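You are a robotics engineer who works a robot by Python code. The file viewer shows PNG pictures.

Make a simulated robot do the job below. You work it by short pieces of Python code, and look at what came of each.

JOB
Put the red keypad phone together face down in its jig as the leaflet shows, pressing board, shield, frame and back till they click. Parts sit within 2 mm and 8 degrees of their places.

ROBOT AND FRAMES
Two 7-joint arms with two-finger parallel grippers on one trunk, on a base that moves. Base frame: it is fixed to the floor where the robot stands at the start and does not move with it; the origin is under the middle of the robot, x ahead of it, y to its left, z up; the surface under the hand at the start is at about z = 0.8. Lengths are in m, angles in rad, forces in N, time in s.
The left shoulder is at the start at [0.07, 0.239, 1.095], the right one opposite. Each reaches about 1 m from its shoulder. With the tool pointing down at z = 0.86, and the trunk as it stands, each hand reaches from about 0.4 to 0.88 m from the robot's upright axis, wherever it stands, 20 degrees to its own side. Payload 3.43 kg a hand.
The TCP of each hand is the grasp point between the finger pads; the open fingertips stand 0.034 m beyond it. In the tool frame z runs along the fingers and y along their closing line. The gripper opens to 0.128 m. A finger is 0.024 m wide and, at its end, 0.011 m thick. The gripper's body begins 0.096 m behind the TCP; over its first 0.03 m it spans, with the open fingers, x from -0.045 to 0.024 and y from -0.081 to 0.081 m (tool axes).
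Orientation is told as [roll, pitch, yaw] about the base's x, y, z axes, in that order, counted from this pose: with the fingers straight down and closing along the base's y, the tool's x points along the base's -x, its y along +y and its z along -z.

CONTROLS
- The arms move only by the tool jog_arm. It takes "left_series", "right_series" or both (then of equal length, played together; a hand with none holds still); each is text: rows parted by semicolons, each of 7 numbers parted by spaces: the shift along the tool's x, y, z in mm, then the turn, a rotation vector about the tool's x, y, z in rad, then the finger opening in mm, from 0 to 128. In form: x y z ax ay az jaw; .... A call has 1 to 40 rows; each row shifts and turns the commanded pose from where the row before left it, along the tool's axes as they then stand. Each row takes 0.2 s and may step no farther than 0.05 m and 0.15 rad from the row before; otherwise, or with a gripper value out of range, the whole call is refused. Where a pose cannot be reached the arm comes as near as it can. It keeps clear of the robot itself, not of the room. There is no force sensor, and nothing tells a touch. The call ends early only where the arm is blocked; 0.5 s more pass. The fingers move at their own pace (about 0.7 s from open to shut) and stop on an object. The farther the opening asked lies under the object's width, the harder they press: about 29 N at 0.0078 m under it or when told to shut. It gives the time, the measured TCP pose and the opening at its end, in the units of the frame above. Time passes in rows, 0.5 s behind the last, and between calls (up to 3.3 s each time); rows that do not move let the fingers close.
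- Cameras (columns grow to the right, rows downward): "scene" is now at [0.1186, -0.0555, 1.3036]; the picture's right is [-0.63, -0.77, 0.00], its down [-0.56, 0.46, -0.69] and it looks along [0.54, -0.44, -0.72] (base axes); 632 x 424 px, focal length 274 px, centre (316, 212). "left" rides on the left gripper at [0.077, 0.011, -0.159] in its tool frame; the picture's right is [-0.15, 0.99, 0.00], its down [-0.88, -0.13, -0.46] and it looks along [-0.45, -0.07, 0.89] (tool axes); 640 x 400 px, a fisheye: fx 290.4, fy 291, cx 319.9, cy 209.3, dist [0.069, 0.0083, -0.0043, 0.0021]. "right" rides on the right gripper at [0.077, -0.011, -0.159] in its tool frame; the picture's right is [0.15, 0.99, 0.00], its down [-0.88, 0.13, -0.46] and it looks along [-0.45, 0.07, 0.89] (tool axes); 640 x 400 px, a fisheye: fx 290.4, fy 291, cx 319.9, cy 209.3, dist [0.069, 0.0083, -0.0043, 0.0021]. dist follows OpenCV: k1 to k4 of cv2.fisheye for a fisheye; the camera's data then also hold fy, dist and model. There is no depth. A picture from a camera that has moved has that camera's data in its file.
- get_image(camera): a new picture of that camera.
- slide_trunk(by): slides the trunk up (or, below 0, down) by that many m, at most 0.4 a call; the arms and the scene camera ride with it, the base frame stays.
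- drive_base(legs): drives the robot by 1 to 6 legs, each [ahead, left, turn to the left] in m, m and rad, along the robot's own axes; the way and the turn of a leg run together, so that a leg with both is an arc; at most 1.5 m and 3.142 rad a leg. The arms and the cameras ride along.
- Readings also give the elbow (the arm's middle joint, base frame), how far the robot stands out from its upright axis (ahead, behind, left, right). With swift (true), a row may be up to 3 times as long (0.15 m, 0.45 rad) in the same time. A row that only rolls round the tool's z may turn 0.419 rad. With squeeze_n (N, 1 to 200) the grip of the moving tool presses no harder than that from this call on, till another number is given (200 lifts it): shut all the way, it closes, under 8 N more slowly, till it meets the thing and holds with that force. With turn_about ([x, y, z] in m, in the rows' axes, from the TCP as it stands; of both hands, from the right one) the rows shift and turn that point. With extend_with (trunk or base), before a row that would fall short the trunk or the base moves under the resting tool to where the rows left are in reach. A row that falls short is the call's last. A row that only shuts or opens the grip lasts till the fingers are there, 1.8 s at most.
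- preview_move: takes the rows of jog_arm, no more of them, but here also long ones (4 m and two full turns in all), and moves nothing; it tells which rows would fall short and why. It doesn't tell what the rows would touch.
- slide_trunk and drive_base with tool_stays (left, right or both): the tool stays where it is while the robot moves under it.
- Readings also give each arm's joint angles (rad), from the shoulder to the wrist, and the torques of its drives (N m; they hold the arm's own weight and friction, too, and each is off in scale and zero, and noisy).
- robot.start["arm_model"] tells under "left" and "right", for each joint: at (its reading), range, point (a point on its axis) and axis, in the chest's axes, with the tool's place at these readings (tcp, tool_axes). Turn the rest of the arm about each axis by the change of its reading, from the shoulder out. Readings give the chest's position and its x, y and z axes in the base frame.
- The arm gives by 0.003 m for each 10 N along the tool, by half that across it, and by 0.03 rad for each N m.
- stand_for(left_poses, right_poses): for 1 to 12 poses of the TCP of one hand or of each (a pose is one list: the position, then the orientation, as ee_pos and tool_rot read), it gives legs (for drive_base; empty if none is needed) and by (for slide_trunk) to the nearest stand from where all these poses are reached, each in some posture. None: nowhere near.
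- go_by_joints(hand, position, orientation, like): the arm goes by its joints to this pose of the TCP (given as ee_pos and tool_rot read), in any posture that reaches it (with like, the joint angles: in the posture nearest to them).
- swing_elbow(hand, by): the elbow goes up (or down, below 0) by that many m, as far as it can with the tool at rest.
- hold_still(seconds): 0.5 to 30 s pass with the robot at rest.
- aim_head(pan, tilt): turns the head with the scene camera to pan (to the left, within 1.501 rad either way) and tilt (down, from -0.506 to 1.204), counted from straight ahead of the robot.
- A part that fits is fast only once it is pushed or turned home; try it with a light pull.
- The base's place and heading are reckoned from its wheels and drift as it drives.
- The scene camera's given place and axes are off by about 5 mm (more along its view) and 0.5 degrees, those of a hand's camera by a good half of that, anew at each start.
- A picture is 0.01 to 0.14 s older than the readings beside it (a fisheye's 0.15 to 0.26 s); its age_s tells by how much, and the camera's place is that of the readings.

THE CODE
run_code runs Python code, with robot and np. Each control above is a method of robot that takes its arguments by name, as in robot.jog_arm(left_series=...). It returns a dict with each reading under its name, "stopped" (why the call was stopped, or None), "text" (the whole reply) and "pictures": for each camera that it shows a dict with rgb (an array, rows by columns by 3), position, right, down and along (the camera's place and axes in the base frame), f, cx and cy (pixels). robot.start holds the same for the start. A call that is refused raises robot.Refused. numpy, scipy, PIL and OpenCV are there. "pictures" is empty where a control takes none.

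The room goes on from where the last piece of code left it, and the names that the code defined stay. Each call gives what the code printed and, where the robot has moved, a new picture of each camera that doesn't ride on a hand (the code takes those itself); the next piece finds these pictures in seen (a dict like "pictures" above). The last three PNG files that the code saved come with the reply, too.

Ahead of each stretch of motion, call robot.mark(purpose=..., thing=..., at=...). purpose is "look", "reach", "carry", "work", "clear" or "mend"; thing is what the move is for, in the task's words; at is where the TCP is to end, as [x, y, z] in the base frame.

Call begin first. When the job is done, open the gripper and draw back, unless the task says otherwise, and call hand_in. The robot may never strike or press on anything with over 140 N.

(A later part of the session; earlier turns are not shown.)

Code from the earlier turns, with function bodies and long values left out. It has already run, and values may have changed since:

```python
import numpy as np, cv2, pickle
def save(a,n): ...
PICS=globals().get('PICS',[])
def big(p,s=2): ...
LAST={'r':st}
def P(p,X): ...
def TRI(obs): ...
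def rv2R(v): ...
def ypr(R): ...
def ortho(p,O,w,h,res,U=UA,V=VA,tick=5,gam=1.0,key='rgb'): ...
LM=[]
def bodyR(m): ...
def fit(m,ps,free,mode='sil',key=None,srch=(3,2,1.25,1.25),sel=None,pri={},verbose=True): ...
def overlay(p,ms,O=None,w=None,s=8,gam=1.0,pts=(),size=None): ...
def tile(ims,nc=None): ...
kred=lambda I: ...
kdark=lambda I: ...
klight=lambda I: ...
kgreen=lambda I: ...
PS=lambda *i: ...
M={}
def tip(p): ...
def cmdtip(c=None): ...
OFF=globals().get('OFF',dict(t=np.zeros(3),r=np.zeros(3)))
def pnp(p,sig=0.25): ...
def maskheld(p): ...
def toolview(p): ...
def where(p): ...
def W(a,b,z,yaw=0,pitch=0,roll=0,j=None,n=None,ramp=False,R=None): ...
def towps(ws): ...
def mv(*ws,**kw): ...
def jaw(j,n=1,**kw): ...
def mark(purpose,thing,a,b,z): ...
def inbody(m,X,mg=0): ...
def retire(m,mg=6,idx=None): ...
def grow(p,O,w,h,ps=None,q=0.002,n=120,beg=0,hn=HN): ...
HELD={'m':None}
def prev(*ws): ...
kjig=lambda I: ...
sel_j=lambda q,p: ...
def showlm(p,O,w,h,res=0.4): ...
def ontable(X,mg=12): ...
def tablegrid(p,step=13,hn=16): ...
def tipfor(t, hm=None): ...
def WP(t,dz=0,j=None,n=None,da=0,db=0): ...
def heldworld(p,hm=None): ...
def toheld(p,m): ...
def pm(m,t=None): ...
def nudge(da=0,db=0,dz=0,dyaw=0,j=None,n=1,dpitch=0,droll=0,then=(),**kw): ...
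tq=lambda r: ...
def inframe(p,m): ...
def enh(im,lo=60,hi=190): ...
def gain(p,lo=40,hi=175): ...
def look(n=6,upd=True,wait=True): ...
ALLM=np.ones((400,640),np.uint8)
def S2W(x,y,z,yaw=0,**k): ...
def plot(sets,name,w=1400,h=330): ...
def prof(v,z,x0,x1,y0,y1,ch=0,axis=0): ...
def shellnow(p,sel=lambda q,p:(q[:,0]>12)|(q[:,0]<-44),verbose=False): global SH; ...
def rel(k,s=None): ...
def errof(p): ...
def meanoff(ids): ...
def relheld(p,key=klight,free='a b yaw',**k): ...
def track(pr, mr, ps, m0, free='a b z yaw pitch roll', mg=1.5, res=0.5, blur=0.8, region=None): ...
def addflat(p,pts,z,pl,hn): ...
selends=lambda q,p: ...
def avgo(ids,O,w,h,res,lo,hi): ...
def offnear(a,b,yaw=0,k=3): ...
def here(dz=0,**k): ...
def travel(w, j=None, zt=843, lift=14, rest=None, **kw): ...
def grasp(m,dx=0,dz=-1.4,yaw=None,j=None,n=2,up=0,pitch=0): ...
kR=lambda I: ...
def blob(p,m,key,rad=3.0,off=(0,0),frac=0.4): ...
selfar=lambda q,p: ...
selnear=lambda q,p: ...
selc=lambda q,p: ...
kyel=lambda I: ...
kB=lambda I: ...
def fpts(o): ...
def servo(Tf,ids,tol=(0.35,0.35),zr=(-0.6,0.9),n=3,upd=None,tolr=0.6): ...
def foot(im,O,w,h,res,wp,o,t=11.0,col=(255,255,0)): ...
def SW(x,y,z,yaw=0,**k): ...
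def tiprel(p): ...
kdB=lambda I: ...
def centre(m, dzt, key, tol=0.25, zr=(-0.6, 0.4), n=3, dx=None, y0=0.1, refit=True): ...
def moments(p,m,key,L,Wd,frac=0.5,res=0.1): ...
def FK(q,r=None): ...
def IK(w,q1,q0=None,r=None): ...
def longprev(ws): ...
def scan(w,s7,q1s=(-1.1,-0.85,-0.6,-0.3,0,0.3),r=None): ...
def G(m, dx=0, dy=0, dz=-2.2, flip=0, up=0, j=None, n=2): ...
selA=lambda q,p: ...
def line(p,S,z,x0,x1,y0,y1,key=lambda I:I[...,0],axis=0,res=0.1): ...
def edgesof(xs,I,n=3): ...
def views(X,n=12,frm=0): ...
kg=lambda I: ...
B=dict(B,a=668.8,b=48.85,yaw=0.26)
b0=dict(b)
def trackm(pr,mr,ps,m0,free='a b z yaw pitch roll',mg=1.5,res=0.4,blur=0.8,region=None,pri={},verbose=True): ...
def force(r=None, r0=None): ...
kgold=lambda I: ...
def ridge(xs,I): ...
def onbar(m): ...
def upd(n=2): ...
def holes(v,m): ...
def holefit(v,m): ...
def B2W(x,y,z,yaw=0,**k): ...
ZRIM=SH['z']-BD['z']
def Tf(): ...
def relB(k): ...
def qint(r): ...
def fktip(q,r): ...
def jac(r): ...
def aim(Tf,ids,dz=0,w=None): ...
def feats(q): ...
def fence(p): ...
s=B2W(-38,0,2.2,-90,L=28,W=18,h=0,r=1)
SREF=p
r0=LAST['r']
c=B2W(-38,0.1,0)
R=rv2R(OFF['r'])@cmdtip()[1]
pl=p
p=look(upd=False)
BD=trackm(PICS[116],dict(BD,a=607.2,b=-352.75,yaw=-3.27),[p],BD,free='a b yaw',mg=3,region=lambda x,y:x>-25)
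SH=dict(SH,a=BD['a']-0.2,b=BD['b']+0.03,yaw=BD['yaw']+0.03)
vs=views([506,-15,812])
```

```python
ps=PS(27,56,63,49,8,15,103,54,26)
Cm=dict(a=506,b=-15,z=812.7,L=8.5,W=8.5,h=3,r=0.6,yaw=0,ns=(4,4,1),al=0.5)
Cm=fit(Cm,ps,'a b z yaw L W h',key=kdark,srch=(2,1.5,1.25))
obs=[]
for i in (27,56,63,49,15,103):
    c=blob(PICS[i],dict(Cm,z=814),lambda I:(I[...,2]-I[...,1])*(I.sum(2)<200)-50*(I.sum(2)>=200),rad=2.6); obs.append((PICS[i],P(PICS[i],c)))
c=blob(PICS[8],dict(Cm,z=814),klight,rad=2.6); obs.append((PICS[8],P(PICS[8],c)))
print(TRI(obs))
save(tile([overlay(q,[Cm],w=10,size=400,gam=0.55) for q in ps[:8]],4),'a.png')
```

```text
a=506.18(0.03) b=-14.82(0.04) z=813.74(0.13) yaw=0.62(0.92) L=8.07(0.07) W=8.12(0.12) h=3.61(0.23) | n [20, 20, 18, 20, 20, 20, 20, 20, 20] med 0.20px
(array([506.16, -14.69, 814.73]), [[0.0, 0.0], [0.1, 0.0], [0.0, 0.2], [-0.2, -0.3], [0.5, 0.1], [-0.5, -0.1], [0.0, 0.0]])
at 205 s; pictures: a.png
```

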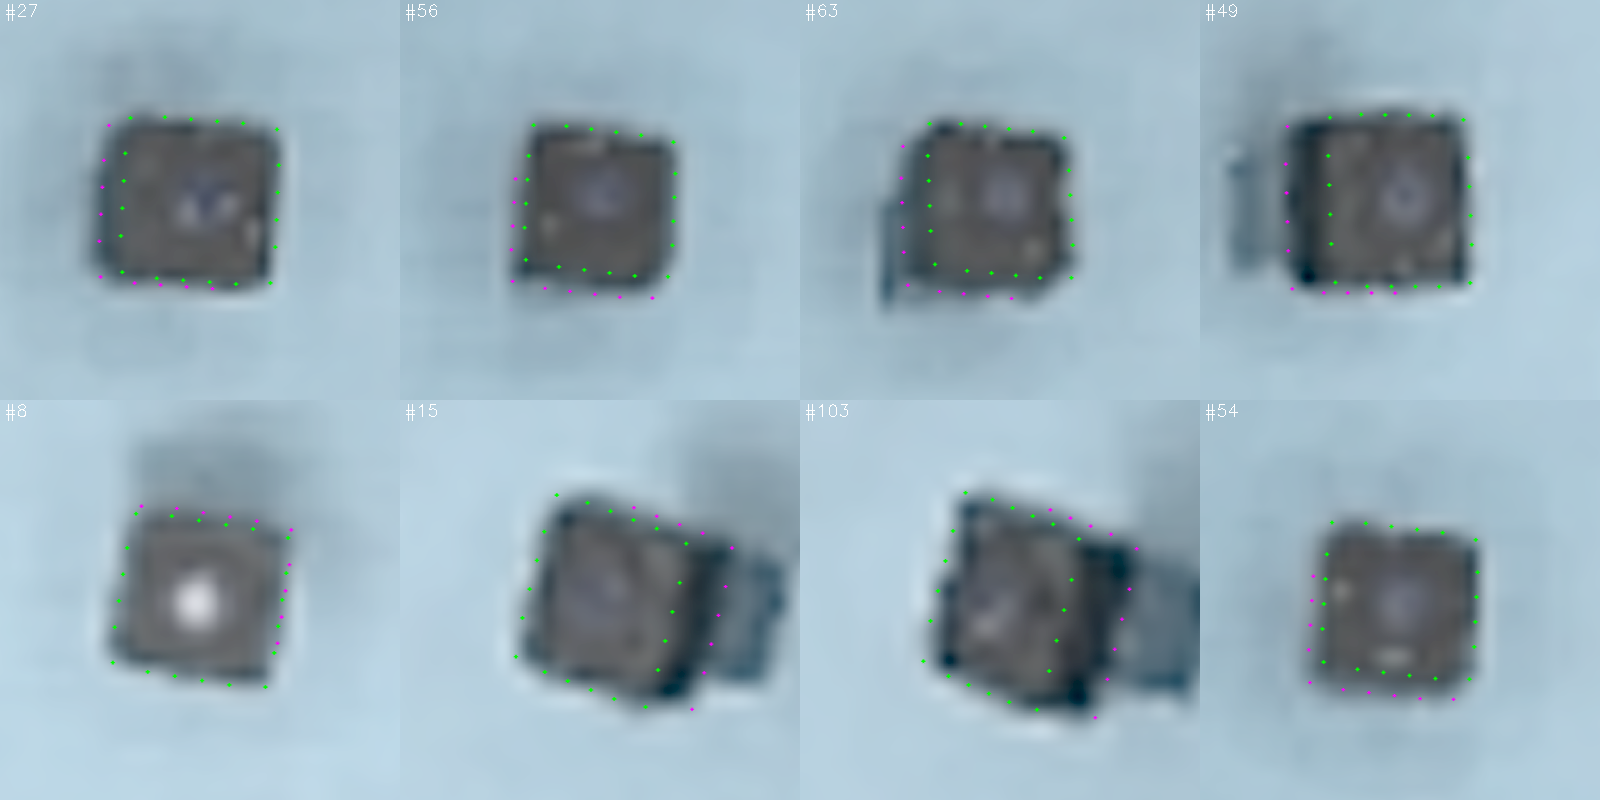

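```python
Cm=dict(Cm,a=506.17,b=-14.78,z=813.2,h=3.3,L=8.3,W=8.3,yaw=0.3); M['cam']=Cm
g=G(Cm,-3.5,0,-2.5); mark('reach','camera module',*g['t'])
print([(i,errof(PICS[i])[0].round(1),(errof(PICS[i])[1]*1000).round(1)) for i in (54,55,56,57,61,62,63)])
e=[errof(PICS[i]) for i in (54,55,56,61,62)]; OFF['t']=np.mean([q[0] for q in e],0); OFF['r']=np.mean([q[1] for q in e],0)
r=travel(G(Cm,-3.5,0,-2.5,up=9),j=15,zt=840,lift=10)
p=look(upd=False)
h=toheld(p,Cm); pm(h); fit(h,[toolview(p)],'a b yaw',key=kdark)
save(tile([big(p,1),overlay(p,[Cm],w=24,size=600)]),'a.png')
```

```text
[(54, array([1.1, 1.4, 0.5]), array([-2.8,  5.2,  0.9])), (55, array([0.9, 0.3, 1.6]), array([-2. ,  2.7,  2.3])), (56, array([ 1.1, -0.1,  0.5]), array([-2.6,  2.7,  2.1])), (57, array([ 1.3, -0.1,  0.4]), array([-1.9,  3.7,  2.3])), (61, array([-1.8,  0.1,  2.5]), array([-1.5,  3.8,  3.5])), (62, array([-0.7,  0.2,  1.8]), array([-0.1,  6.2, -1.7])), (63, array([-0.5,  0.2,  1.7]), array([-0. ,  6.1, -2. ]))]
t=209.5 rows=17 err=[0.3 0.7 2.8] open=15.4 q=[-0.845, 1.407, 0.927, 2.339, 1.539, -1.695, 1.126]
n=122 med=0.23 #131 tip [503.74 -13.15 819.31] ypr [ 0.19 -0.12  0.22] sd [0.04 0.05 0.06] | vs cmd [1.2  2.   0.99] [ 2.1  2.  -0.6] | vs reading [ 0.5  0.3 -1.6] open 15.4
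a=2.41 b=-1.66 z=-6.11 yaw=0.11 pitch=0.12 roll=-0.22 
a=2.47(0.10) b=-1.53(0.09) yaw=0.54(2.80) | n [20] med 0.19px
at 210 s; pictures: scene, a.png
```

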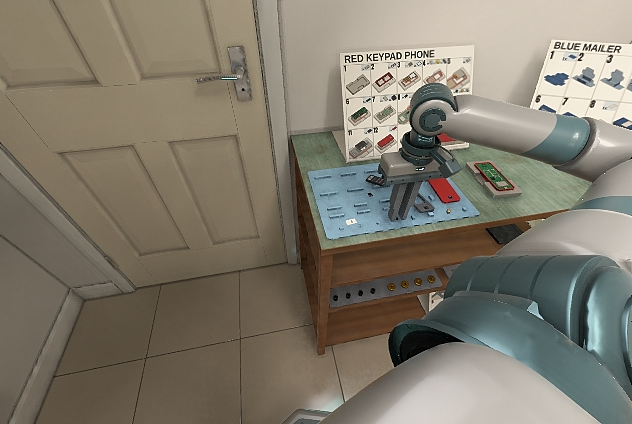

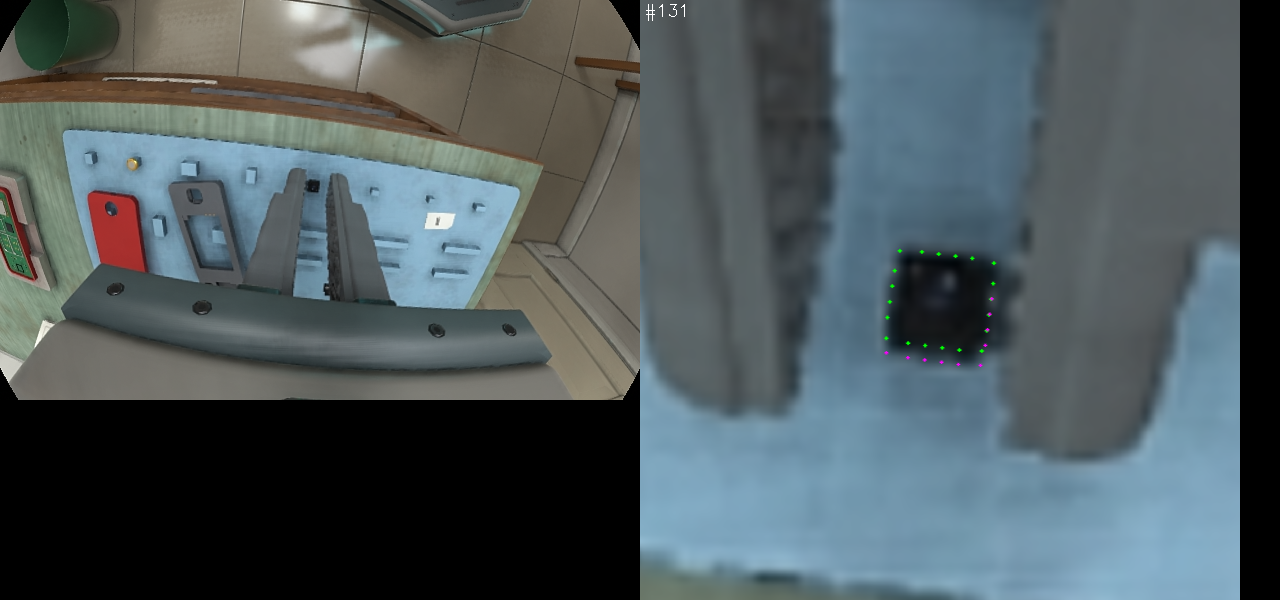

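```python
Cm=dict(Cm,b=-14.7)
OFF['t']=np.array([1.0,1.55,0.95]); OFF['r']=errof(p)[1]
mv(G(Cm,-3.5,-0.1,-2.5,up=4.5,n=1,j=12.3),G(Cm,-3.5,-0.1,-2.5,n=1,j=12.3)); p=look(upd=False)
h=toheld(p,Cm); pm(h); h=fit(h,[toolview(p)],'a b',key=kdark)
save(tile([overlay(p,[Cm],w=16,size=600,gam=0.7)]),'a.png')
```

```text
t=211.0 rows=2 err=[1.5 1.9 2.9] open=12.4 q=[-0.855, 1.405, 0.908, 2.337, 1.52, -1.681, 1.122]
n=114 med=0.21 #132 tip [502.97 -15.14 810.21] ypr [ 0.16  0.08 -0.26] sd [0.04 0.05 0.06] | vs cmd [1.3  1.23 0.46] [-2.4  3.3 -2.9] | vs reading [-0.2 -0.3 -2.3] open 12.4
a=3.20 b=0.41 z=2.99 yaw=0.14 pitch=-0.08 roll=0.26 
a=3.35(0.10) b=0.37(0.10) | n [20] med 0.25px
at 212 s; pictures: scene, a.png
```

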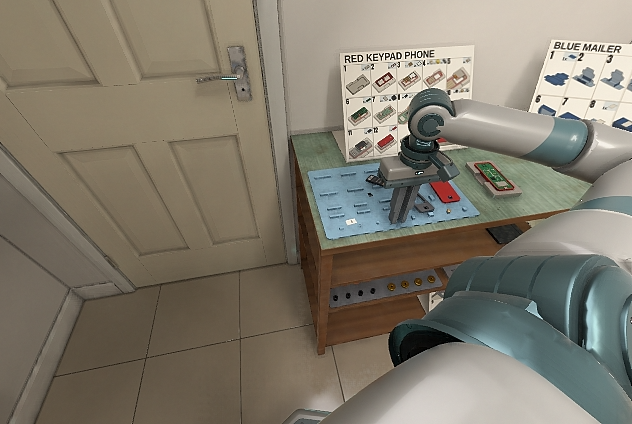

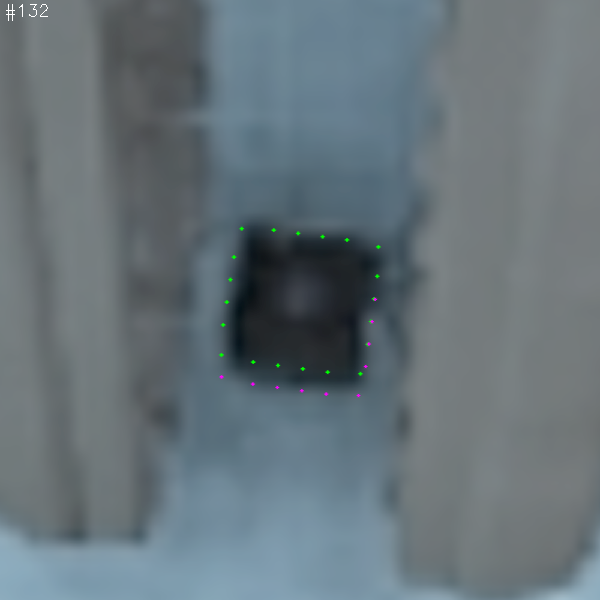

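```python
r=jaw(0,squeeze_n=4)
p=look(upd=False); h=toheld(p,Cm); pm(h); h=fit(dict(h,b=0.1),[toolview(p)],'a b',key=kdark)
lens=lambda v,m:blob(v,dict(m,z=m['z']+1.5),lambda I:I[...,2]*(I.sum(2)<200),rad=2.2)
print(lens(toolview(PICS[132]),toheld(PICS[132],Cm)).round(2),lens(toolview(p),h).round(2))
save(tile([overlay(toolview(q),[h],w=16,size=600,gam=0.7) for q in (PICS[132],p)]),'a.png')
```

```text
t=212.5 open=7.2 stopped=None
n=116 med=0.26 #133 tip [503.24 -15.2  810.13] ypr [ 0.16  0.19 -0.2 ] sd [0.04 0.04 0.06] | vs cmd [1.57 1.17 0.38] [-1.4  5.4 -3. ] | vs reading [-0.3 -0.5 -2.2] open 7.2
a=2.92 b=0.48 z=3.08 yaw=0.14 pitch=-0.19 roll=0.20 
a=3.18(0.11) b=0.03(0.13) | n [16] med 0.24px
[2.76 0.38 4.49] [ 3.16 -2.61  4.58]
at 213 s; pictures: scene, a.png
```

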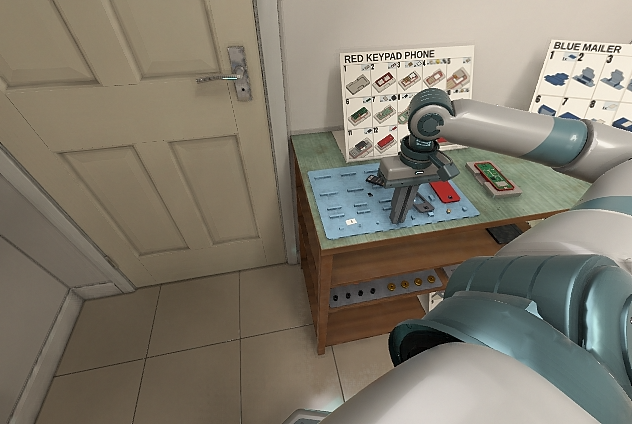

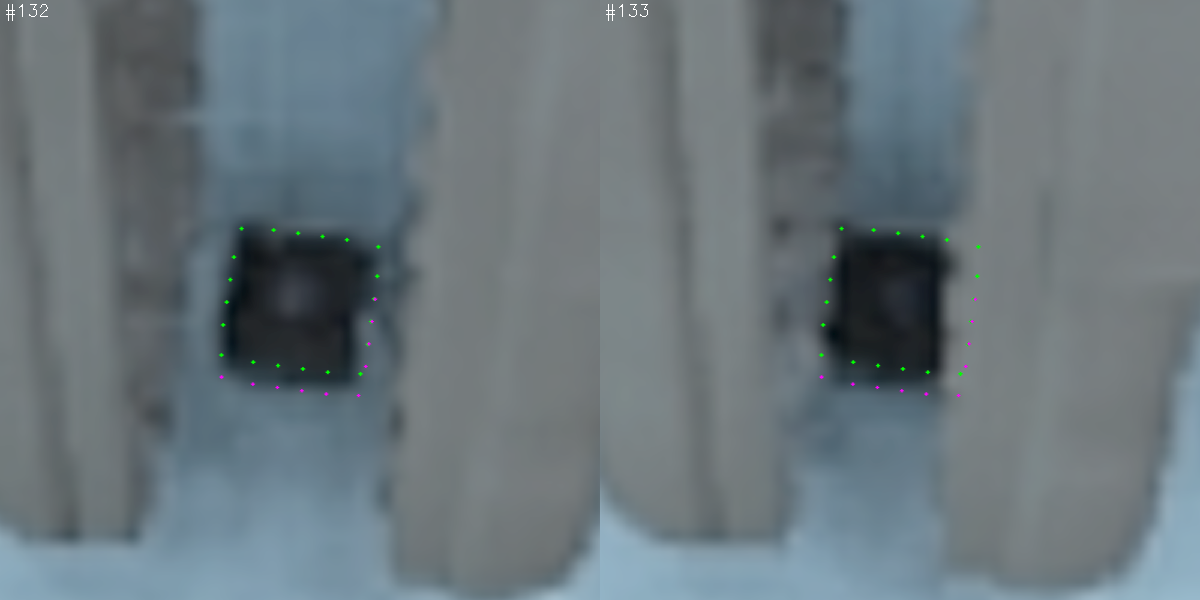

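```python
HELD['m']=dict(h,a=3.05,b=0.03,z=3.05,yaw=0,pitch=0,roll=0); retire(Cm,mg=3)
def Tf(): return tipfor(B2W(47.85,0.08,ZRIM-0.45+HELD['m']['z'],0))
x,R=Tf(); print(x,ypr(R))
mark('carry','camera module',*x)
e=[errof(PICS[i]) for i in (87,88,94,95,96)]; OFF['t']=np.mean([q[0] for q in e],0); OFF['r']=np.mean([q[1] for q in e],0)
r=travel(W(*(x+[0,0,4.5]),R=R),zt=840,lift=12)
p=look(upd=False)
BD=trackm(PICS[107],b0,[p],BD,free='a b yaw',mg=3,region=lambda x,y:(x>-25)|(x<-50))
s2=fit(SH,[p],'a b yaw',key=kred); relB(heldworld(p))
save(tile([ortho(inframe(p,BD),np.array([0,0,1.0]),60,130,0.12,tick=5,gam=0.8),ortho(inframe(p,BD),np.array([-38,0,1.5]),46,30,0.07,tick=2,gam=0.8)]),'a.png')
```

```text
[ 651.19037896 -355.05853193  817.831486  ] [-3.20016283  0.          0.        ]
t=216.2 rows=13 err=[-1.7  2.   2.4] open=7.2 q=[-0.778, 1.363, 1.052, 1.216, 1.344, -1.759, 0.0]
n=266 med=0.08 #134 tip [ 650.08 -354.29  822.23] ypr [-3.02 -0.1   0.19] sd [0.02 0.03 0.03] | vs cmd [-0.5   0.79  0.45] [1.1 1.7 3.8] | vs reading [ 1.1 -0.8 -1.3] open 7.2
track rms 0.36 n 15275 a=606.04 b=-352.63 z=814.86 yaw=-3.32 pitch=0.00 roll=0.00 
a=606.57(0.04) b=-352.70(0.03) yaw=-3.21(0.05) | n [98] med 0.08px
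in shell frame [47.12  0.92 10.43] yaw 0.3 pitch -0.1 roll 0.19
at 217 s; pictures: scene, a.png
```

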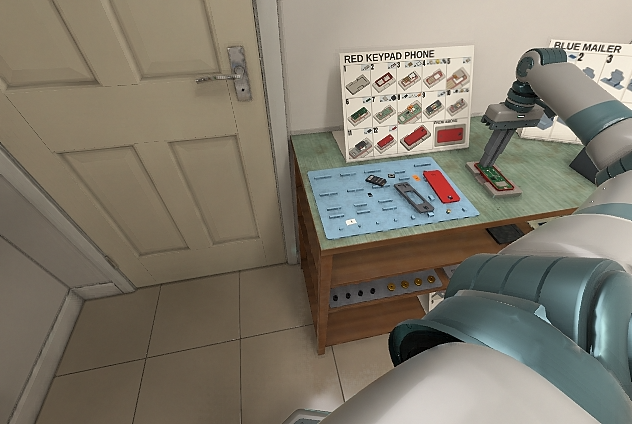

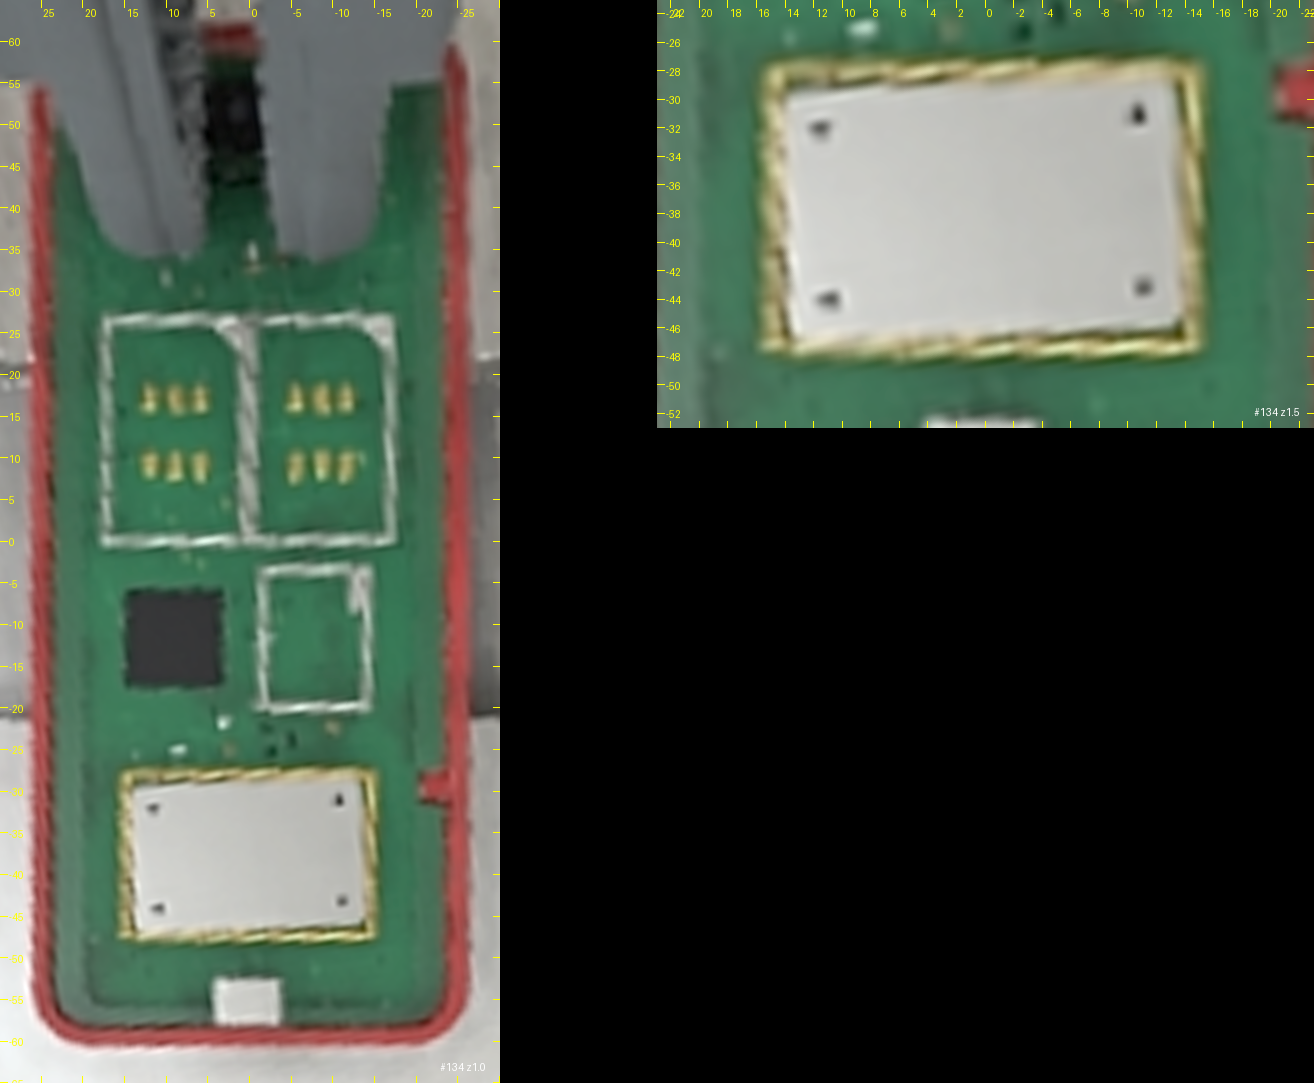

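```python
def up(m,dz): return dict(m,z=m['z']+dz)
def boardnow(p,ref=None,reg=lambda x,y:(x>-26)&(x<30),verbose=True):
    global BD
    pr,mr=ref or (PICS[107],b0)
    m=trackm(pr,up(mr,0.9),[p],up(BD,0.9),free='a b yaw',mg=3,region=reg,verbose=verbose); BD=up(m,-0.9); return BD
boardnow(PICS[130]); boardnow(p)
print([ridge(*line(p,BD,0.8,x-2,x+2,-12,12,key=kgold)) for x in (-48,-28)],[ridge(*line(p,BD,0.8,-45,-31,y-2,y+2,key=kgold,axis=1)) for y in (-15,15)])
s=B2W(-38,0,2.0,-87.5,L=28,W=18,h=0,r=1)
Hs=[]
for sx in (1,-1):
    for sy in (1,-1):
        obs=[]
        for i in (130,134):
            v=inframe(PICS[i],s); c=blob(v,dict(a=11*sx,b=6*sy,z=0),kdark,rad=1.6); obs.append((PICS[i],P(v,c)))
        X,e=TRI(obs); Hs.append(X); print(((np.array(X)-[BD['a'],BD['b'],BD['z']])@bodyR(BD)).round(2),e)
# the same for fixed marks on the board, as a check
for (x,y,key,rad) in ((17,8.7,kgold,1.6),(9,8.7,kgold,1.6),(9,11.7,kgold,1.5)):
    obs=[]
    for i in (130,134):
        v=inframe(PICS[i],BD); c=blob(v,dict(a=x,b=y,z=0.5),key,rad=rad); obs.append((PICS[i],P(v,c)))
    X,e=TRI(obs); print('pad',((np.array(X)-[BD['a'],BD['b'],BD['z']])@bodyR(BD)).round(2),e)
print('fence left in 130',fence(PICS[130]))
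```

```text
track rms 0.39 n 6142 a=606.31 b=-352.49 z=815.76 yaw=-3.42 pitch=0.00 roll=0.00 
track rms 0.36 n 13965 a=606.24 b=-352.64 z=815.76 yaw=-3.30 pitch=0.00 roll=0.00 
[-47.42, -28.19] [-14.37, 14.82]
[-31.22 -10.7    1.81] [[-0.1, -0.0], [-0.0, 0.1]]
[-43.22 -11.04   2.78] [[-0.1, 0.0], [-0.0, 0.1]]
[-32.36  11.43   2.46] [[0.2, 0.0], [0.0, -0.2]]
[-44.22  10.84   2.01] [[0.1, 0.0], [0.0, -0.1]]
pad [17.27  9.01  0.03] [[-0.2, -0.0], [-0.0, 0.2]]
pad [9.03 9.06 0.22] [[-0.2, -0.0], [-0.0, 0.2]]
pad [ 9.15 11.93  0.24] [[0.2, 0.0], [0.0, -0.2]]
fence left in 130 (14.78, [(-48.2, 35.0), (-27.4, -40.0)])
at 217 s; pictures: none, as the robot has not moved
```

```python
kw=lambda I:I[...,0]
kk=lambda I:-I[...,1]
SEG={ # name: axis, position, span, key
 'simN_L':(0,0.0,(3,15),kw),'simN_R':(0,0.0,(-15,-3),kw),'simF_L':(0,26.4,(6,15),kw),'simF_R':(0,26.4,(-12,-3),kw),
 'simL1':(1,17.1,(2,12),kw),'simL2':(1,17.1,(14,24),kw),'simR1':(1,-17.1,(2,12),kw),'simR2':(1,-17.1,(12,22),kw),'simM':(1,0,(2,21),kw),
 'sdF':(0,-3.5,(-11,-3),kw),'sdN':(0,-20.2,(-12,-3),kw),'sdL':(1,-1.6,(-18,-6),kw),'sdR':(1,-14,(-19,-10),kw),
 'fN':(0,-47.75,(-12,12),kgold),'fF':(0,-28.25,(-12,12),kgold),'fL':(1,14.75,(-45,-31),kgold),'fR':(1,-14.75,(-45,-31),kgold),
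 'cN':(0,42.85,(-3,3),kk),'cF':(0,52.85,(-3,3),kk),'cL':(1,5,(45,51),kk),'cR':(1,-5,(45,51),kk)}
def segmeas(p,S,k,z,pos=None,hw=1.7):
    ax,c,sp_,key=SEG[k]; c=c if pos is None else pos
    v=inframe(p,S); pts=np.array([[c+d,s,z] if ax==0 else [s,c+d,z] for d in (-hw,hw) for s in sp_])
    uv=P(v,pts).round().astype(int)
    if (uv<3).any() or (uv[:,0]>636).any() or (uv[:,1]>396).any() or p['mask'][uv[:,1],uv[:,0]].min()==0: return None
    for it in range(2): c=ridge(*(line(p,S,z,c-hw,c+hw,*sp_,key=key) if ax==0 else line(p,S,z,*sp_,c-hw,c+hw,key=key,axis=1)))
    return c
SEGC={}
for k in SEG:
    ax=SEG[k][0]; A=[];y=[]
    for i in (8,11,12,13,14,91,92,100,101):
        c=segmeas(PICS[i],B,k,1.0)
        if c is None: continue
        v=inframe(PICS[i],B); t=(c-v['C'][ax])/(v['C'][2]-1.0); A.append([1,t]); y.append(c)
    A=np.array(A); y=np.array(y); s_=np.linalg.lstsq(np.r_[A,[[0,0.15]]],np.r_[y,0],rcond=None)[0]; SEGC[k]=(s_[0],1.0+s_[1])
    print(k,len(y),'pos',s_[0].round(2),'z',(1+s_[1]).round(2),'res',(y-A@s_).std().round(2))
```

```text
simN_L 8 pos -0.51 z 1.43 res 0.04
simN_R 9 pos -0.43 z 1.42 res 0.04
simF_L 6 pos 25.93 z 1.46 res 0.04
simF_R 7 pos 25.96 z 1.47 res 0.04
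simL1 6 pos 17.14 z 1.3 res 0.01
simL2 6 pos 17.2 z 1.36 res 0.03
simR1 9 pos -16.86 z 1.25 res 0.07
simR2 9 pos -16.89 z 1.32 res 0.07
simM 7 pos 0.15 z 1.32 res 0.04
sdF 9 pos -4.03 z 1.5 res 0.07
sdN 9 pos -20.46 z 1.4 res 0.07
sdL 9 pos -1.57 z 1.18 res 0.05
sdR 9 pos -14.07 z 1.28 res 0.05
fN 9 pos -47.83 z 0.87 res 0.01
fF 9 pos -28.33 z 0.85 res 0.02
fL 9 pos 14.9 z 0.79 res 0.04
fR 9 pos -14.59 z 0.92 res 0.04
cN 6 pos 42.87 z 0.78 res 0.06
cF 6 pos 52.9 z 0.89 res 0.09
cL 6 pos 5.29 z 0.68 res 0.07
cR 6 pos -4.67 z 0.71 res 0.04
at 217 s; pictures: none, as the robot has not moved
```

```python
def boardfit(p,keys=None,verbose=True):
    global BD
    for it in range(2):
        A=[];y=[];ks=[]
        for k in (keys or SEG):
            ax,_,sp_,_=SEG[k]; pos,z=SEGC[k]; c=segmeas(p,BD,k,z,pos)
            if c is None: continue
            s=np.mean(sp_); A.append([1,0,-s] if ax==0 else [0,1,s]); y.append(c-pos); ks.append(k)
        A=np.array(A,float); y=np.array(y); w=np.ones(len(y)); Pr=np.diag([0.03,0.03,0.06/0.004])
        for j in range(6):
            x=np.linalg.lstsq(np.r_[A*w[:,None],Pr],np.r_[y*w,0,0,0],rcond=None)[0]; r=y-A@x; w=1/np.sqrt(1+(r/0.12)**2)
        c=B2W(x[0],x[1],0); BD=dict(BD,a=c['a'],b=c['b'],yaw=BD['yaw']+np.degrees(x[2]))
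    if verbose: print(f"board a={BD['a']:.2f} b={BD['b']:.2f} yaw={BD['yaw']:.2f}",{k:round(float(v),2) for k,v in zip(ks,r)})
    return BD
boardfit(p); 
def Tf(): return tipfor(B2W(47.88,0.2,ZRIM-0.45+HELD['m']['z'],0))
print(segmeas(dict(p,mask=ALLM),BD,'cN',0.8))
hh=fit(HELD['m'],[toolview(p)],'a b',key=kdark,sel=lambda q,p:q[:,1]>-3)
save(tile([overlay(toolview(q),[HELD['m']],w=16,size=600,gam=0.6) for q in (PICS[133],p)]),'a.png')
ids=[134]; e=errof(p); OFF['t']=e[0]*0.75+0.25*OFF['t']; OFF['r']=e[1]
x,R=Tf(); mv(W(*x,R=rv2R(OFF['r'])@cmdtip()[1])); p=look(upd=False); boardfit(p); tiprel(p); relB(heldworld(p)); ids.append(p['idx'])
```

```text
board a=606.57 b=-352.62 yaw=-3.27 {'simN_L': -0.02, 'simN_R': -0.05, 'simF_L': 0.02, 'simF_R': 0.0, 'simL1': 0.03, 'simL2': -0.03, 'simR1': -0.03, 'simR2': 0.01, 'simM': 0.02, 'sdF': 0.06, 'sdN': 0.01, 'sdL': -0.0, 'sdR': -0.01, 'fN': 0.04, 'fF': -0.18, 'fL': -0.08, 'fR': 0.16}
42.76
a=5.46(0.19) b=-0.01(0.13) | n [10] med 0.18px
t=217.4 rows=1 err=[-0.6  1.4  1.8] open=7.2 q=[-0.778, 1.365, 1.037, 1.211, 1.347, -1.744, 0.0]
n=255 med=0.07 #135 tip [ 651.35 -354.77  817.7 ] ypr [-3.03 -0.1   0.16] sd [0.02 0.03 0.03] | vs cmd [-0.2   0.83  0.34] [0.5 1.7 3.6] | vs reading [ 0.5 -0.4 -1.1] open 7.2
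board a=606.55 b=-352.62 yaw=-3.28 {'simN_L': 0.0, 'simN_R': -0.04, 'simF_L': -0.0, 'simF_R': -0.03, 'simL1': -0.01, 'simL2': -0.01, 'simR1': -0.05, 'simR2': 0.05, 'simM': 0.0, 'sdF': 0.03, 'sdN': 0.06, 'sdL': 0.0, 'sdR': 0.01, 'fN': 0.06, 'fF': -0.15, 'fL': -0.1, 'fR': 0.13}
tip in shell frame [45.15  0.3  -0.58]
in shell frame [47.9   0.45  5.9 ] yaw 0.24 pitch -0.1 roll 0.16
at 218 s; pictures: scene, a.png
```

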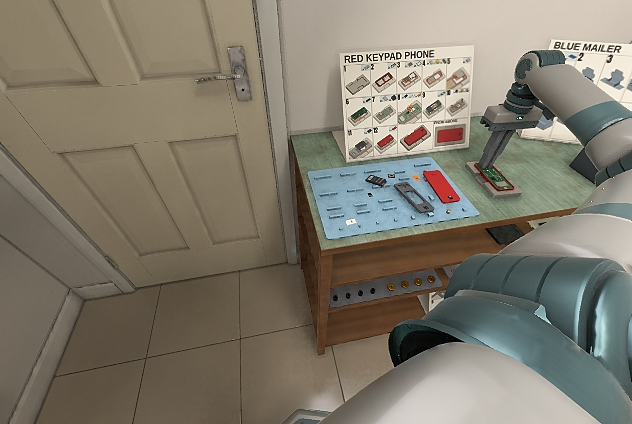

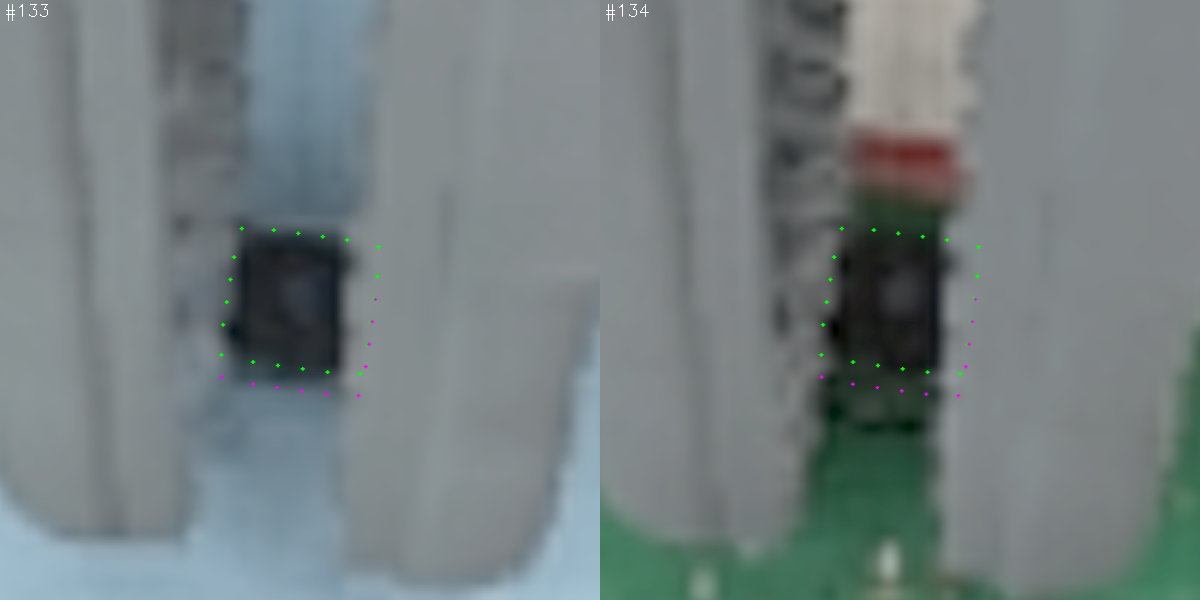

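```python
mark('clear','camera module',651.3,-354.8,817.7)
jaw(13); hm=HELD['m']; HELD['m']=None
p=look(upd=False); boardfit(p,[k for k in SEG if k[0]!='c'],verbose=False); tiprel(p)
cm=B2W(47.88,0.2,3.6,0,L=8.3,W=8.3,h=3.3,r=0.6,ns=(4,4,1))
print(lens(inframe(p,BD),dict(a=47.9,b=0.2,z=3.6)))
save(tile([ortho(inframe(q,BD),np.array([48,0,3.6]),26,26,0.045,tick=2,gam=0.55) for q in (PICS[135],p)]),'a.png')
```

```text
t=218.3 open=13.4 stopped=None
n=253 med=0.07 #136 tip [ 650.65 -354.75  816.97] ypr [-3.54 -0.03  0.19] sd [0.02 0.03 0.03] | vs cmd [-0.91  0.85 -0.39] [ 1.1  2.9 -5.2] | vs reading [ 0.2  0.  -1.2] open 13.4
tip in shell frame [44.44  0.28 -1.31]
[47.66969498 -0.31522237  5.1       ]
at 219 s; pictures: scene, a.png
```

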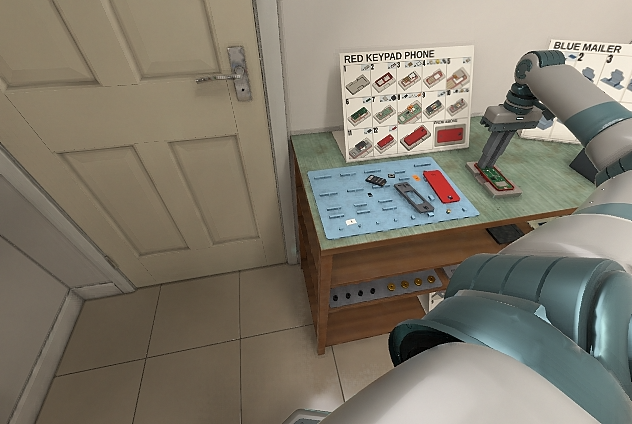

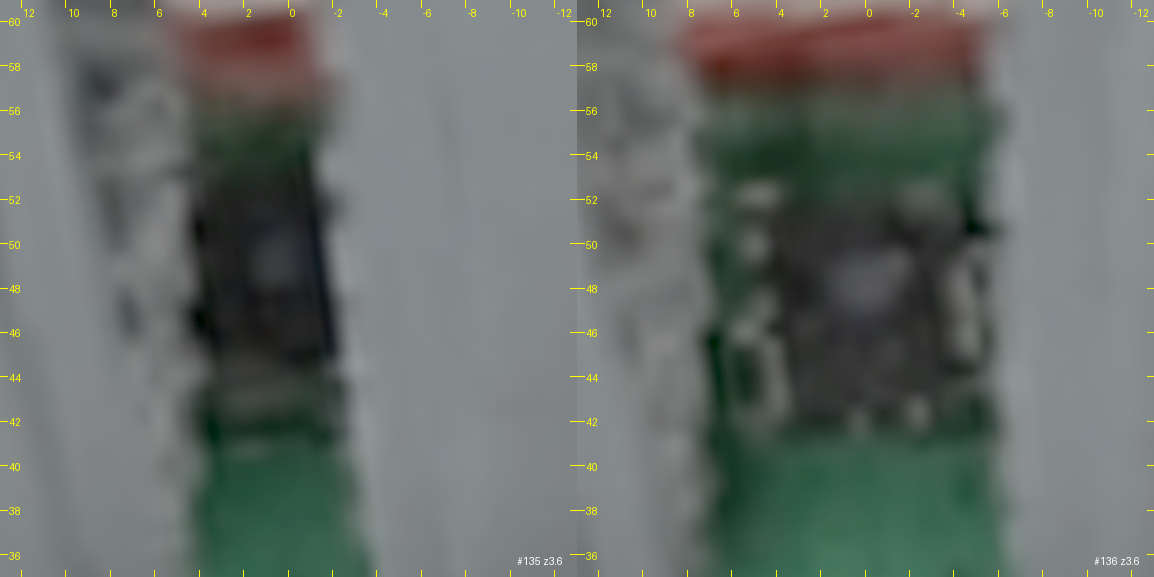

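```python
for X in ([608,13,803.7],[524,90,803.7],[654,-141,803.7]): print([(v[1],v[0]) for v in views(X,9)])
save(tile([ortho(PICS[111],np.array([608,13,803.7]),70,70,0.14,tick=5),ortho(PICS[100],np.array([608,13,803.7]),70,70,0.14,tick=5),ortho(PICS[131],np.array([524,90,803.7]),70,70,0.14,tick=5),ortho(PICS[111],np.array([650,-141,803.7]),70,70,0.14,tick=5),ortho(PICS[103],np.array([650,-141,803.7]),70,70,0.14,tick=5),ortho(PICS[48],np.array([524,90,803.7]),70,70,0.14,tick=5)],3),'a.png')
```

```text
[(102, 193), (14, 217), (112, 232), (12, 246), (11, 248), (49, 248), (8, 265), (78, 272), (92, 293)]
[(49, 196), (27, 201), (56, 222), (132, 243), (11, 249), (8, 278), (15, 356), (2, 648)]
[(92, 235), (112, 247), (103, 268), (78, 269), (102, 270), (76, 291), (88, 305), (22, 311), (52, 311)]
at 219 s; pictures: a.png
```

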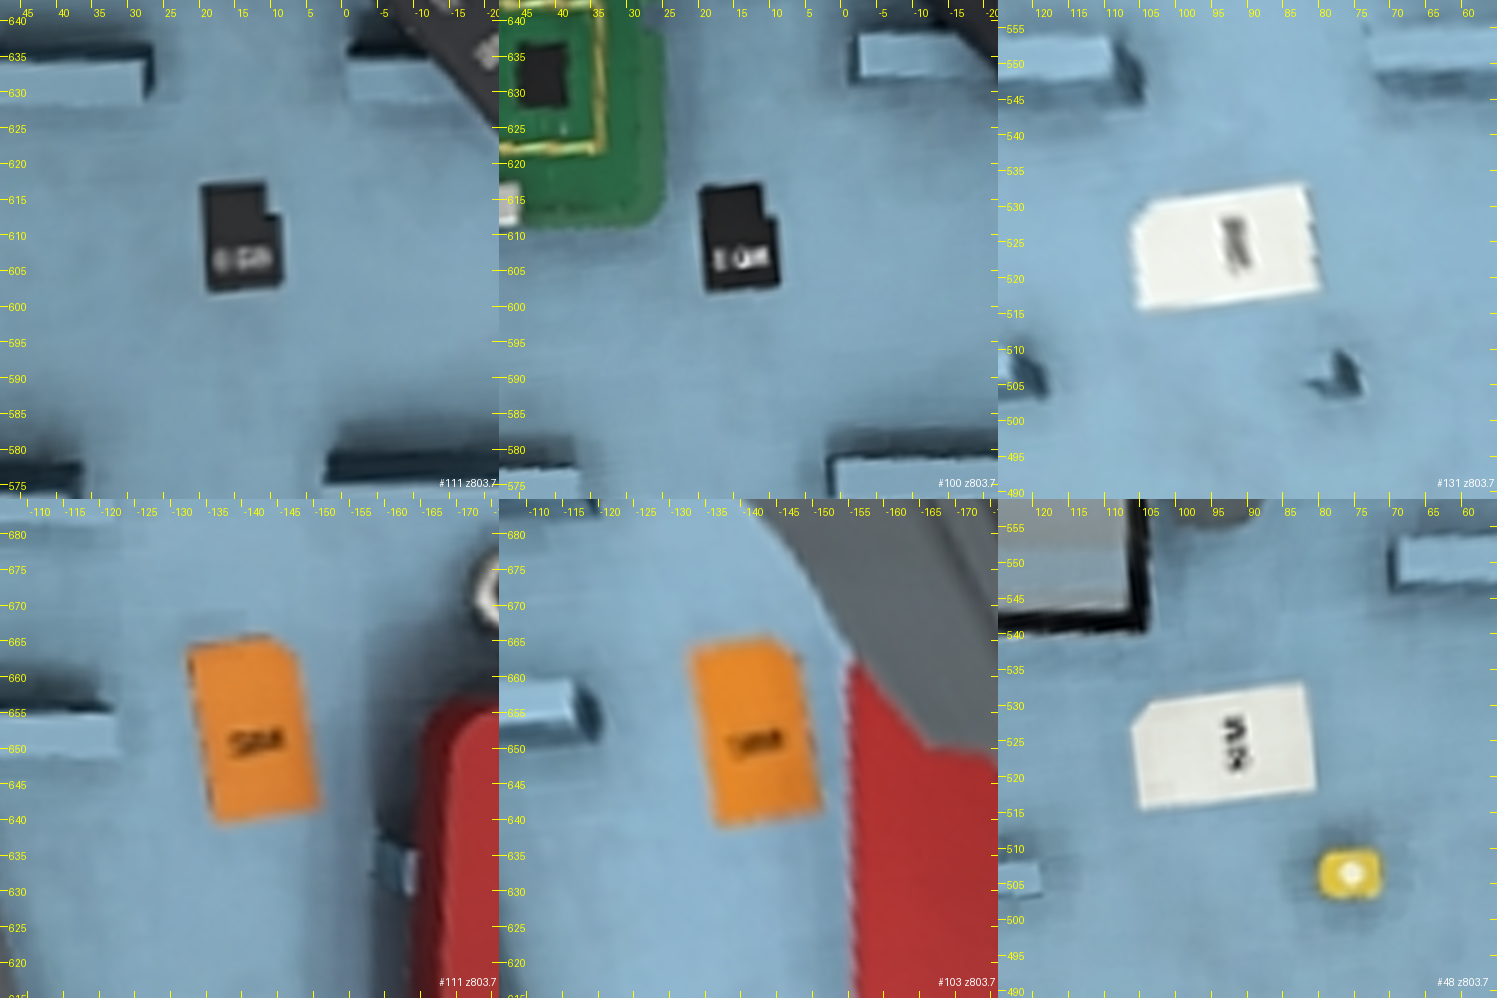

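```python
Sd=dict(a=609.7,b=14.3,z=803.8,L=15,W=11,h=0.9,r=0.5,yaw=4,ns=(8,6,1),al=0.5)
selSD=lambda q,p:~((q[:,0]>1.5)&(q[:,1]<-2.5))
Sd=fit(Sd,PS(102,100,14,111,12,11,49,8,78,92),'a b z yaw L W',key=kdark,sel=selSD,srch=(2,1.25,1.25))
selSIM=lambda q,p:~((q[:,0]>8.5)&(q[:,1]<-3.5))
Sw=dict(a=524.5,b=93.5,z=803.7,L=25,W=15,h=0.76,r=0.8,yaw=96,ns=(12,6,1),al=0.5)
Sw=fit(Sw,PS(49,27,56,131,11,8,15),'a b z yaw L W',key=lambda I:I[...,0],sel=selSIM,srch=(2,1.25,1.25))
So=dict(a=652.5,b=-141.7,z=803.7,L=25,W=15,h=0.76,r=0.8,yaw=8.5,ns=(12,6,1),al=0.5)
So=fit(So,PS(91,92,111,112,103,78,102,76,88),'a b z yaw L W',key=kred,sel=selSIM,srch=(2,1.25,1.25))
X=np.array([l['X'] for l in LM if l['k']==0 and l.get('pl') is None and l.get('sd',9)<0.5 and abs(l['X'][2]-803.3)<1.5]); print(len(X),np.percentile(X[:,2],[10,30,50,70,90]).round(2))
print(sum(l.get('pl')=='M' for l in LM),sum(l.get('pl')=='T' for l in LM))
print([(i,tip(PICS[i])[0][2].round(2),cmdtip(PICS[i]['cmd']['right'])[0][2].round(2)) for i in range(77,87)])
```

```text
a=609.73(0.03) b=14.09(0.03) z=803.77(0.05) yaw=2.88(0.41) L=14.68(0.06) W=10.60(0.06) | n [27, 27, 27, 27, 27, 27, 27, 27, 27, 25] med 0.16px
a=524.33(0.03) b=93.44(0.04) z=804.21(0.08) yaw=96.19(0.23) L=24.67(0.07) W=14.83(0.05) | n [37, 37, 35, 37, 37, 37, 37] med 0.19px
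a=652.70(0.03) b=-141.68(0.03) z=803.86(0.04) yaw=9.03(0.23) L=24.61(0.07) W=14.61(0.06) | n [19, 20, 37, 37, 27, 37, 37, 37, 27] med 0.10px
51 [802.83 803.13 803.66 803.96 804.41]
287 260
[(77, np.float64(817.9), np.float64(815.4)), (78, np.float64(803.68), np.float64(801.37)), (79, np.float64(803.64), np.float64(801.37)), (80, np.float64(803.78), np.float64(801.37)), (81, np.float64(803.87), np.float64(801.06)), (82, np.float64(803.76), np.float64(800.74)), (83, np.float64(803.61), np.float64(800.51)), (84, np.float64(803.76), np.float64(801.76)), (85, np.float64(804.36), np.float64(802.76)), (86, np.float64(804.15), np.float64(802.76))]
at 219 s; pictures: none, as the robot has not moved
```

```python
Sd=dict(Sd,L=15,W=11,h=0.9); Sw=dict(Sw,L=25,W=15); So=dict(So,L=25,W=15); M.update(sd=Sd,simw=Sw,simo=So)
g=G(Sd,-1.0,0,-0.2); mark('reach','SD card',*g['t'])
e=[errof(PICS[i]) for i in (100,101,131,132)]; OFF['t']=np.mean([q[0] for q in e],0); OFF['r']=np.mean([q[1] for q in e],0); print(OFF)
r=travel(G(Sd,-1,0,-0.2,up=6.5),j=17,zt=840,lift=14)
p=look(upd=False)
h=toheld(p,Sd); pm(h); fit(h,[toolview(p)],'a b yaw',key=kdark,sel=selSD)
save(tile([big(p,1),overlay(p,[Sd],w=24,size=600)]),'a.png')
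```

```text
{'t': array([0.6617148 , 0.9727192 , 1.04205956]), 'r': array([-0.0015609 ,  0.00369811, -0.00247843])}
t=221.9 rows=13 err=[0.8 0.7 0.8] open=17.7 q=[-0.819, 1.693, 0.717, 2.026, 1.595, -1.436, 0.977]
n=188 med=0.33 #137 tip [609.37  13.56 808.84] ypr [ 2.96 -0.03  0.14] sd [0.02 0.03 0.05] | vs cmd [ 1.3   0.49 -0.19] [ 0.8  3.3 -1.1] | vs reading [ 0.2  0.2 -0.9] open 17.7
a=0.38 b=0.50 z=-5.06 yaw=-0.08 pitch=0.03 roll=-0.14 
a=0.41(0.08) b=0.41(0.07) yaw=0.17(1.05) | n [27] med 0.13px
at 222 s; pictures: scene, a.png
```

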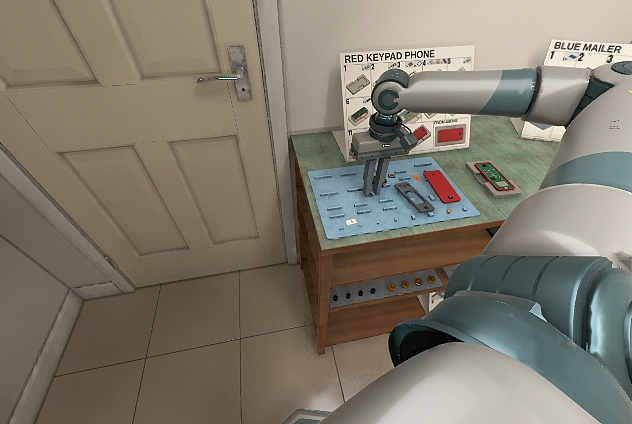

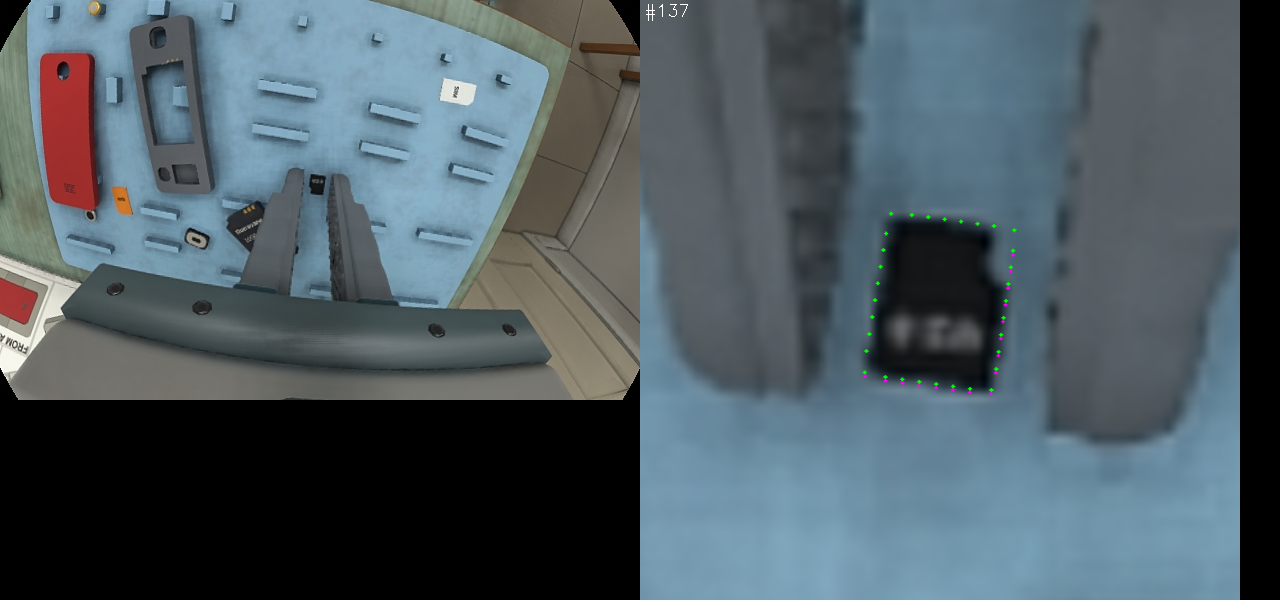

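```python
OFF['t']=np.array([1.0,0.55,0.15]); OFF['r']=errof(p)[1]; r0=LAST['r']
mv(G(Sd,-1,-0.1,-0.85,up=2,n=1,j=14),G(Sd,-1,-0.1,-0.85,n=1,j=14)); p=look(upd=False)
h=toheld(p,Sd); pm(h); h=fit(h,[toolview(p)],'a b',key=kdark,sel=selSD); print(force(None,r0))
```

```text
t=223.0 rows=2 err=[1.7 0.7 1.8] open=13.4 q=[-0.827, 1.695, 0.709, 2.026, 1.592, -1.419, 0.977]
n=185 med=0.34 #138 tip [608.81  14.24 803.65] ypr [2.97 0.07 0.15] sd [0.02 0.03 0.05] | vs cmd [1.08 0.85 0.88] [3.4 4.7 0.5] | vs reading [-0.5  0.3 -0.8] open 13.4
a=0.91 b=-0.20 z=0.12 yaw=-0.09 pitch=-0.07 roll=-0.15 
a=1.00(0.09) b=-0.30(0.07) | n [27] med 0.22px
[-1.4 -0.2  3.8]
at 224 s; pictures: scene
```

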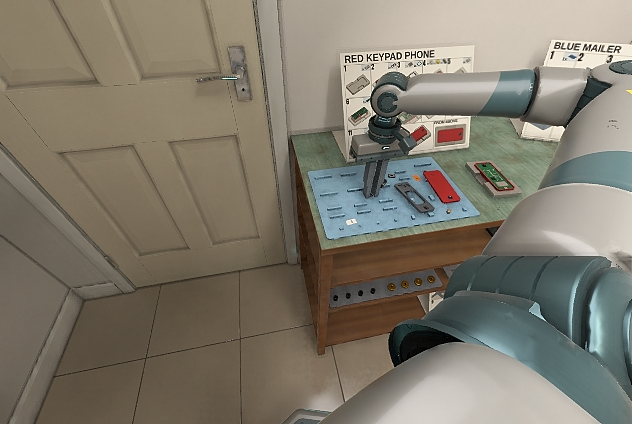

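```python
r=jaw(0,squeeze_n=7)
p=look(upd=False); h=toheld(p,Sd); pm(h); h=fit(dict(h,b=0.1),[toolview(p)],'a b yaw',key=kdark,sel=selSD)
save(tile([overlay(toolview(q),[h],w=16,size=600,gam=0.7) for q in (PICS[138],p)]),'a.png')
```

```text
t=224.1 open=10.0 stopped=None
n=183 med=0.38 #139 tip [608.91  13.57 803.62] ypr [ 2.93  0.13 -0.03] sd [0.02 0.03 0.05] | vs cmd [1.18 0.17 0.85] [ 0.2  5.5 -0.2] | vs reading [ 0.4  0.1 -1. ] open 10.0
a=0.84 b=0.49 z=0.16 yaw=-0.05 pitch=-0.13 roll=0.03 
a=0.92(0.09) b=0.12(0.10) yaw=-3.50(1.48) | n [27] med 0.28px
at 225 s; pictures: scene, a.png
```

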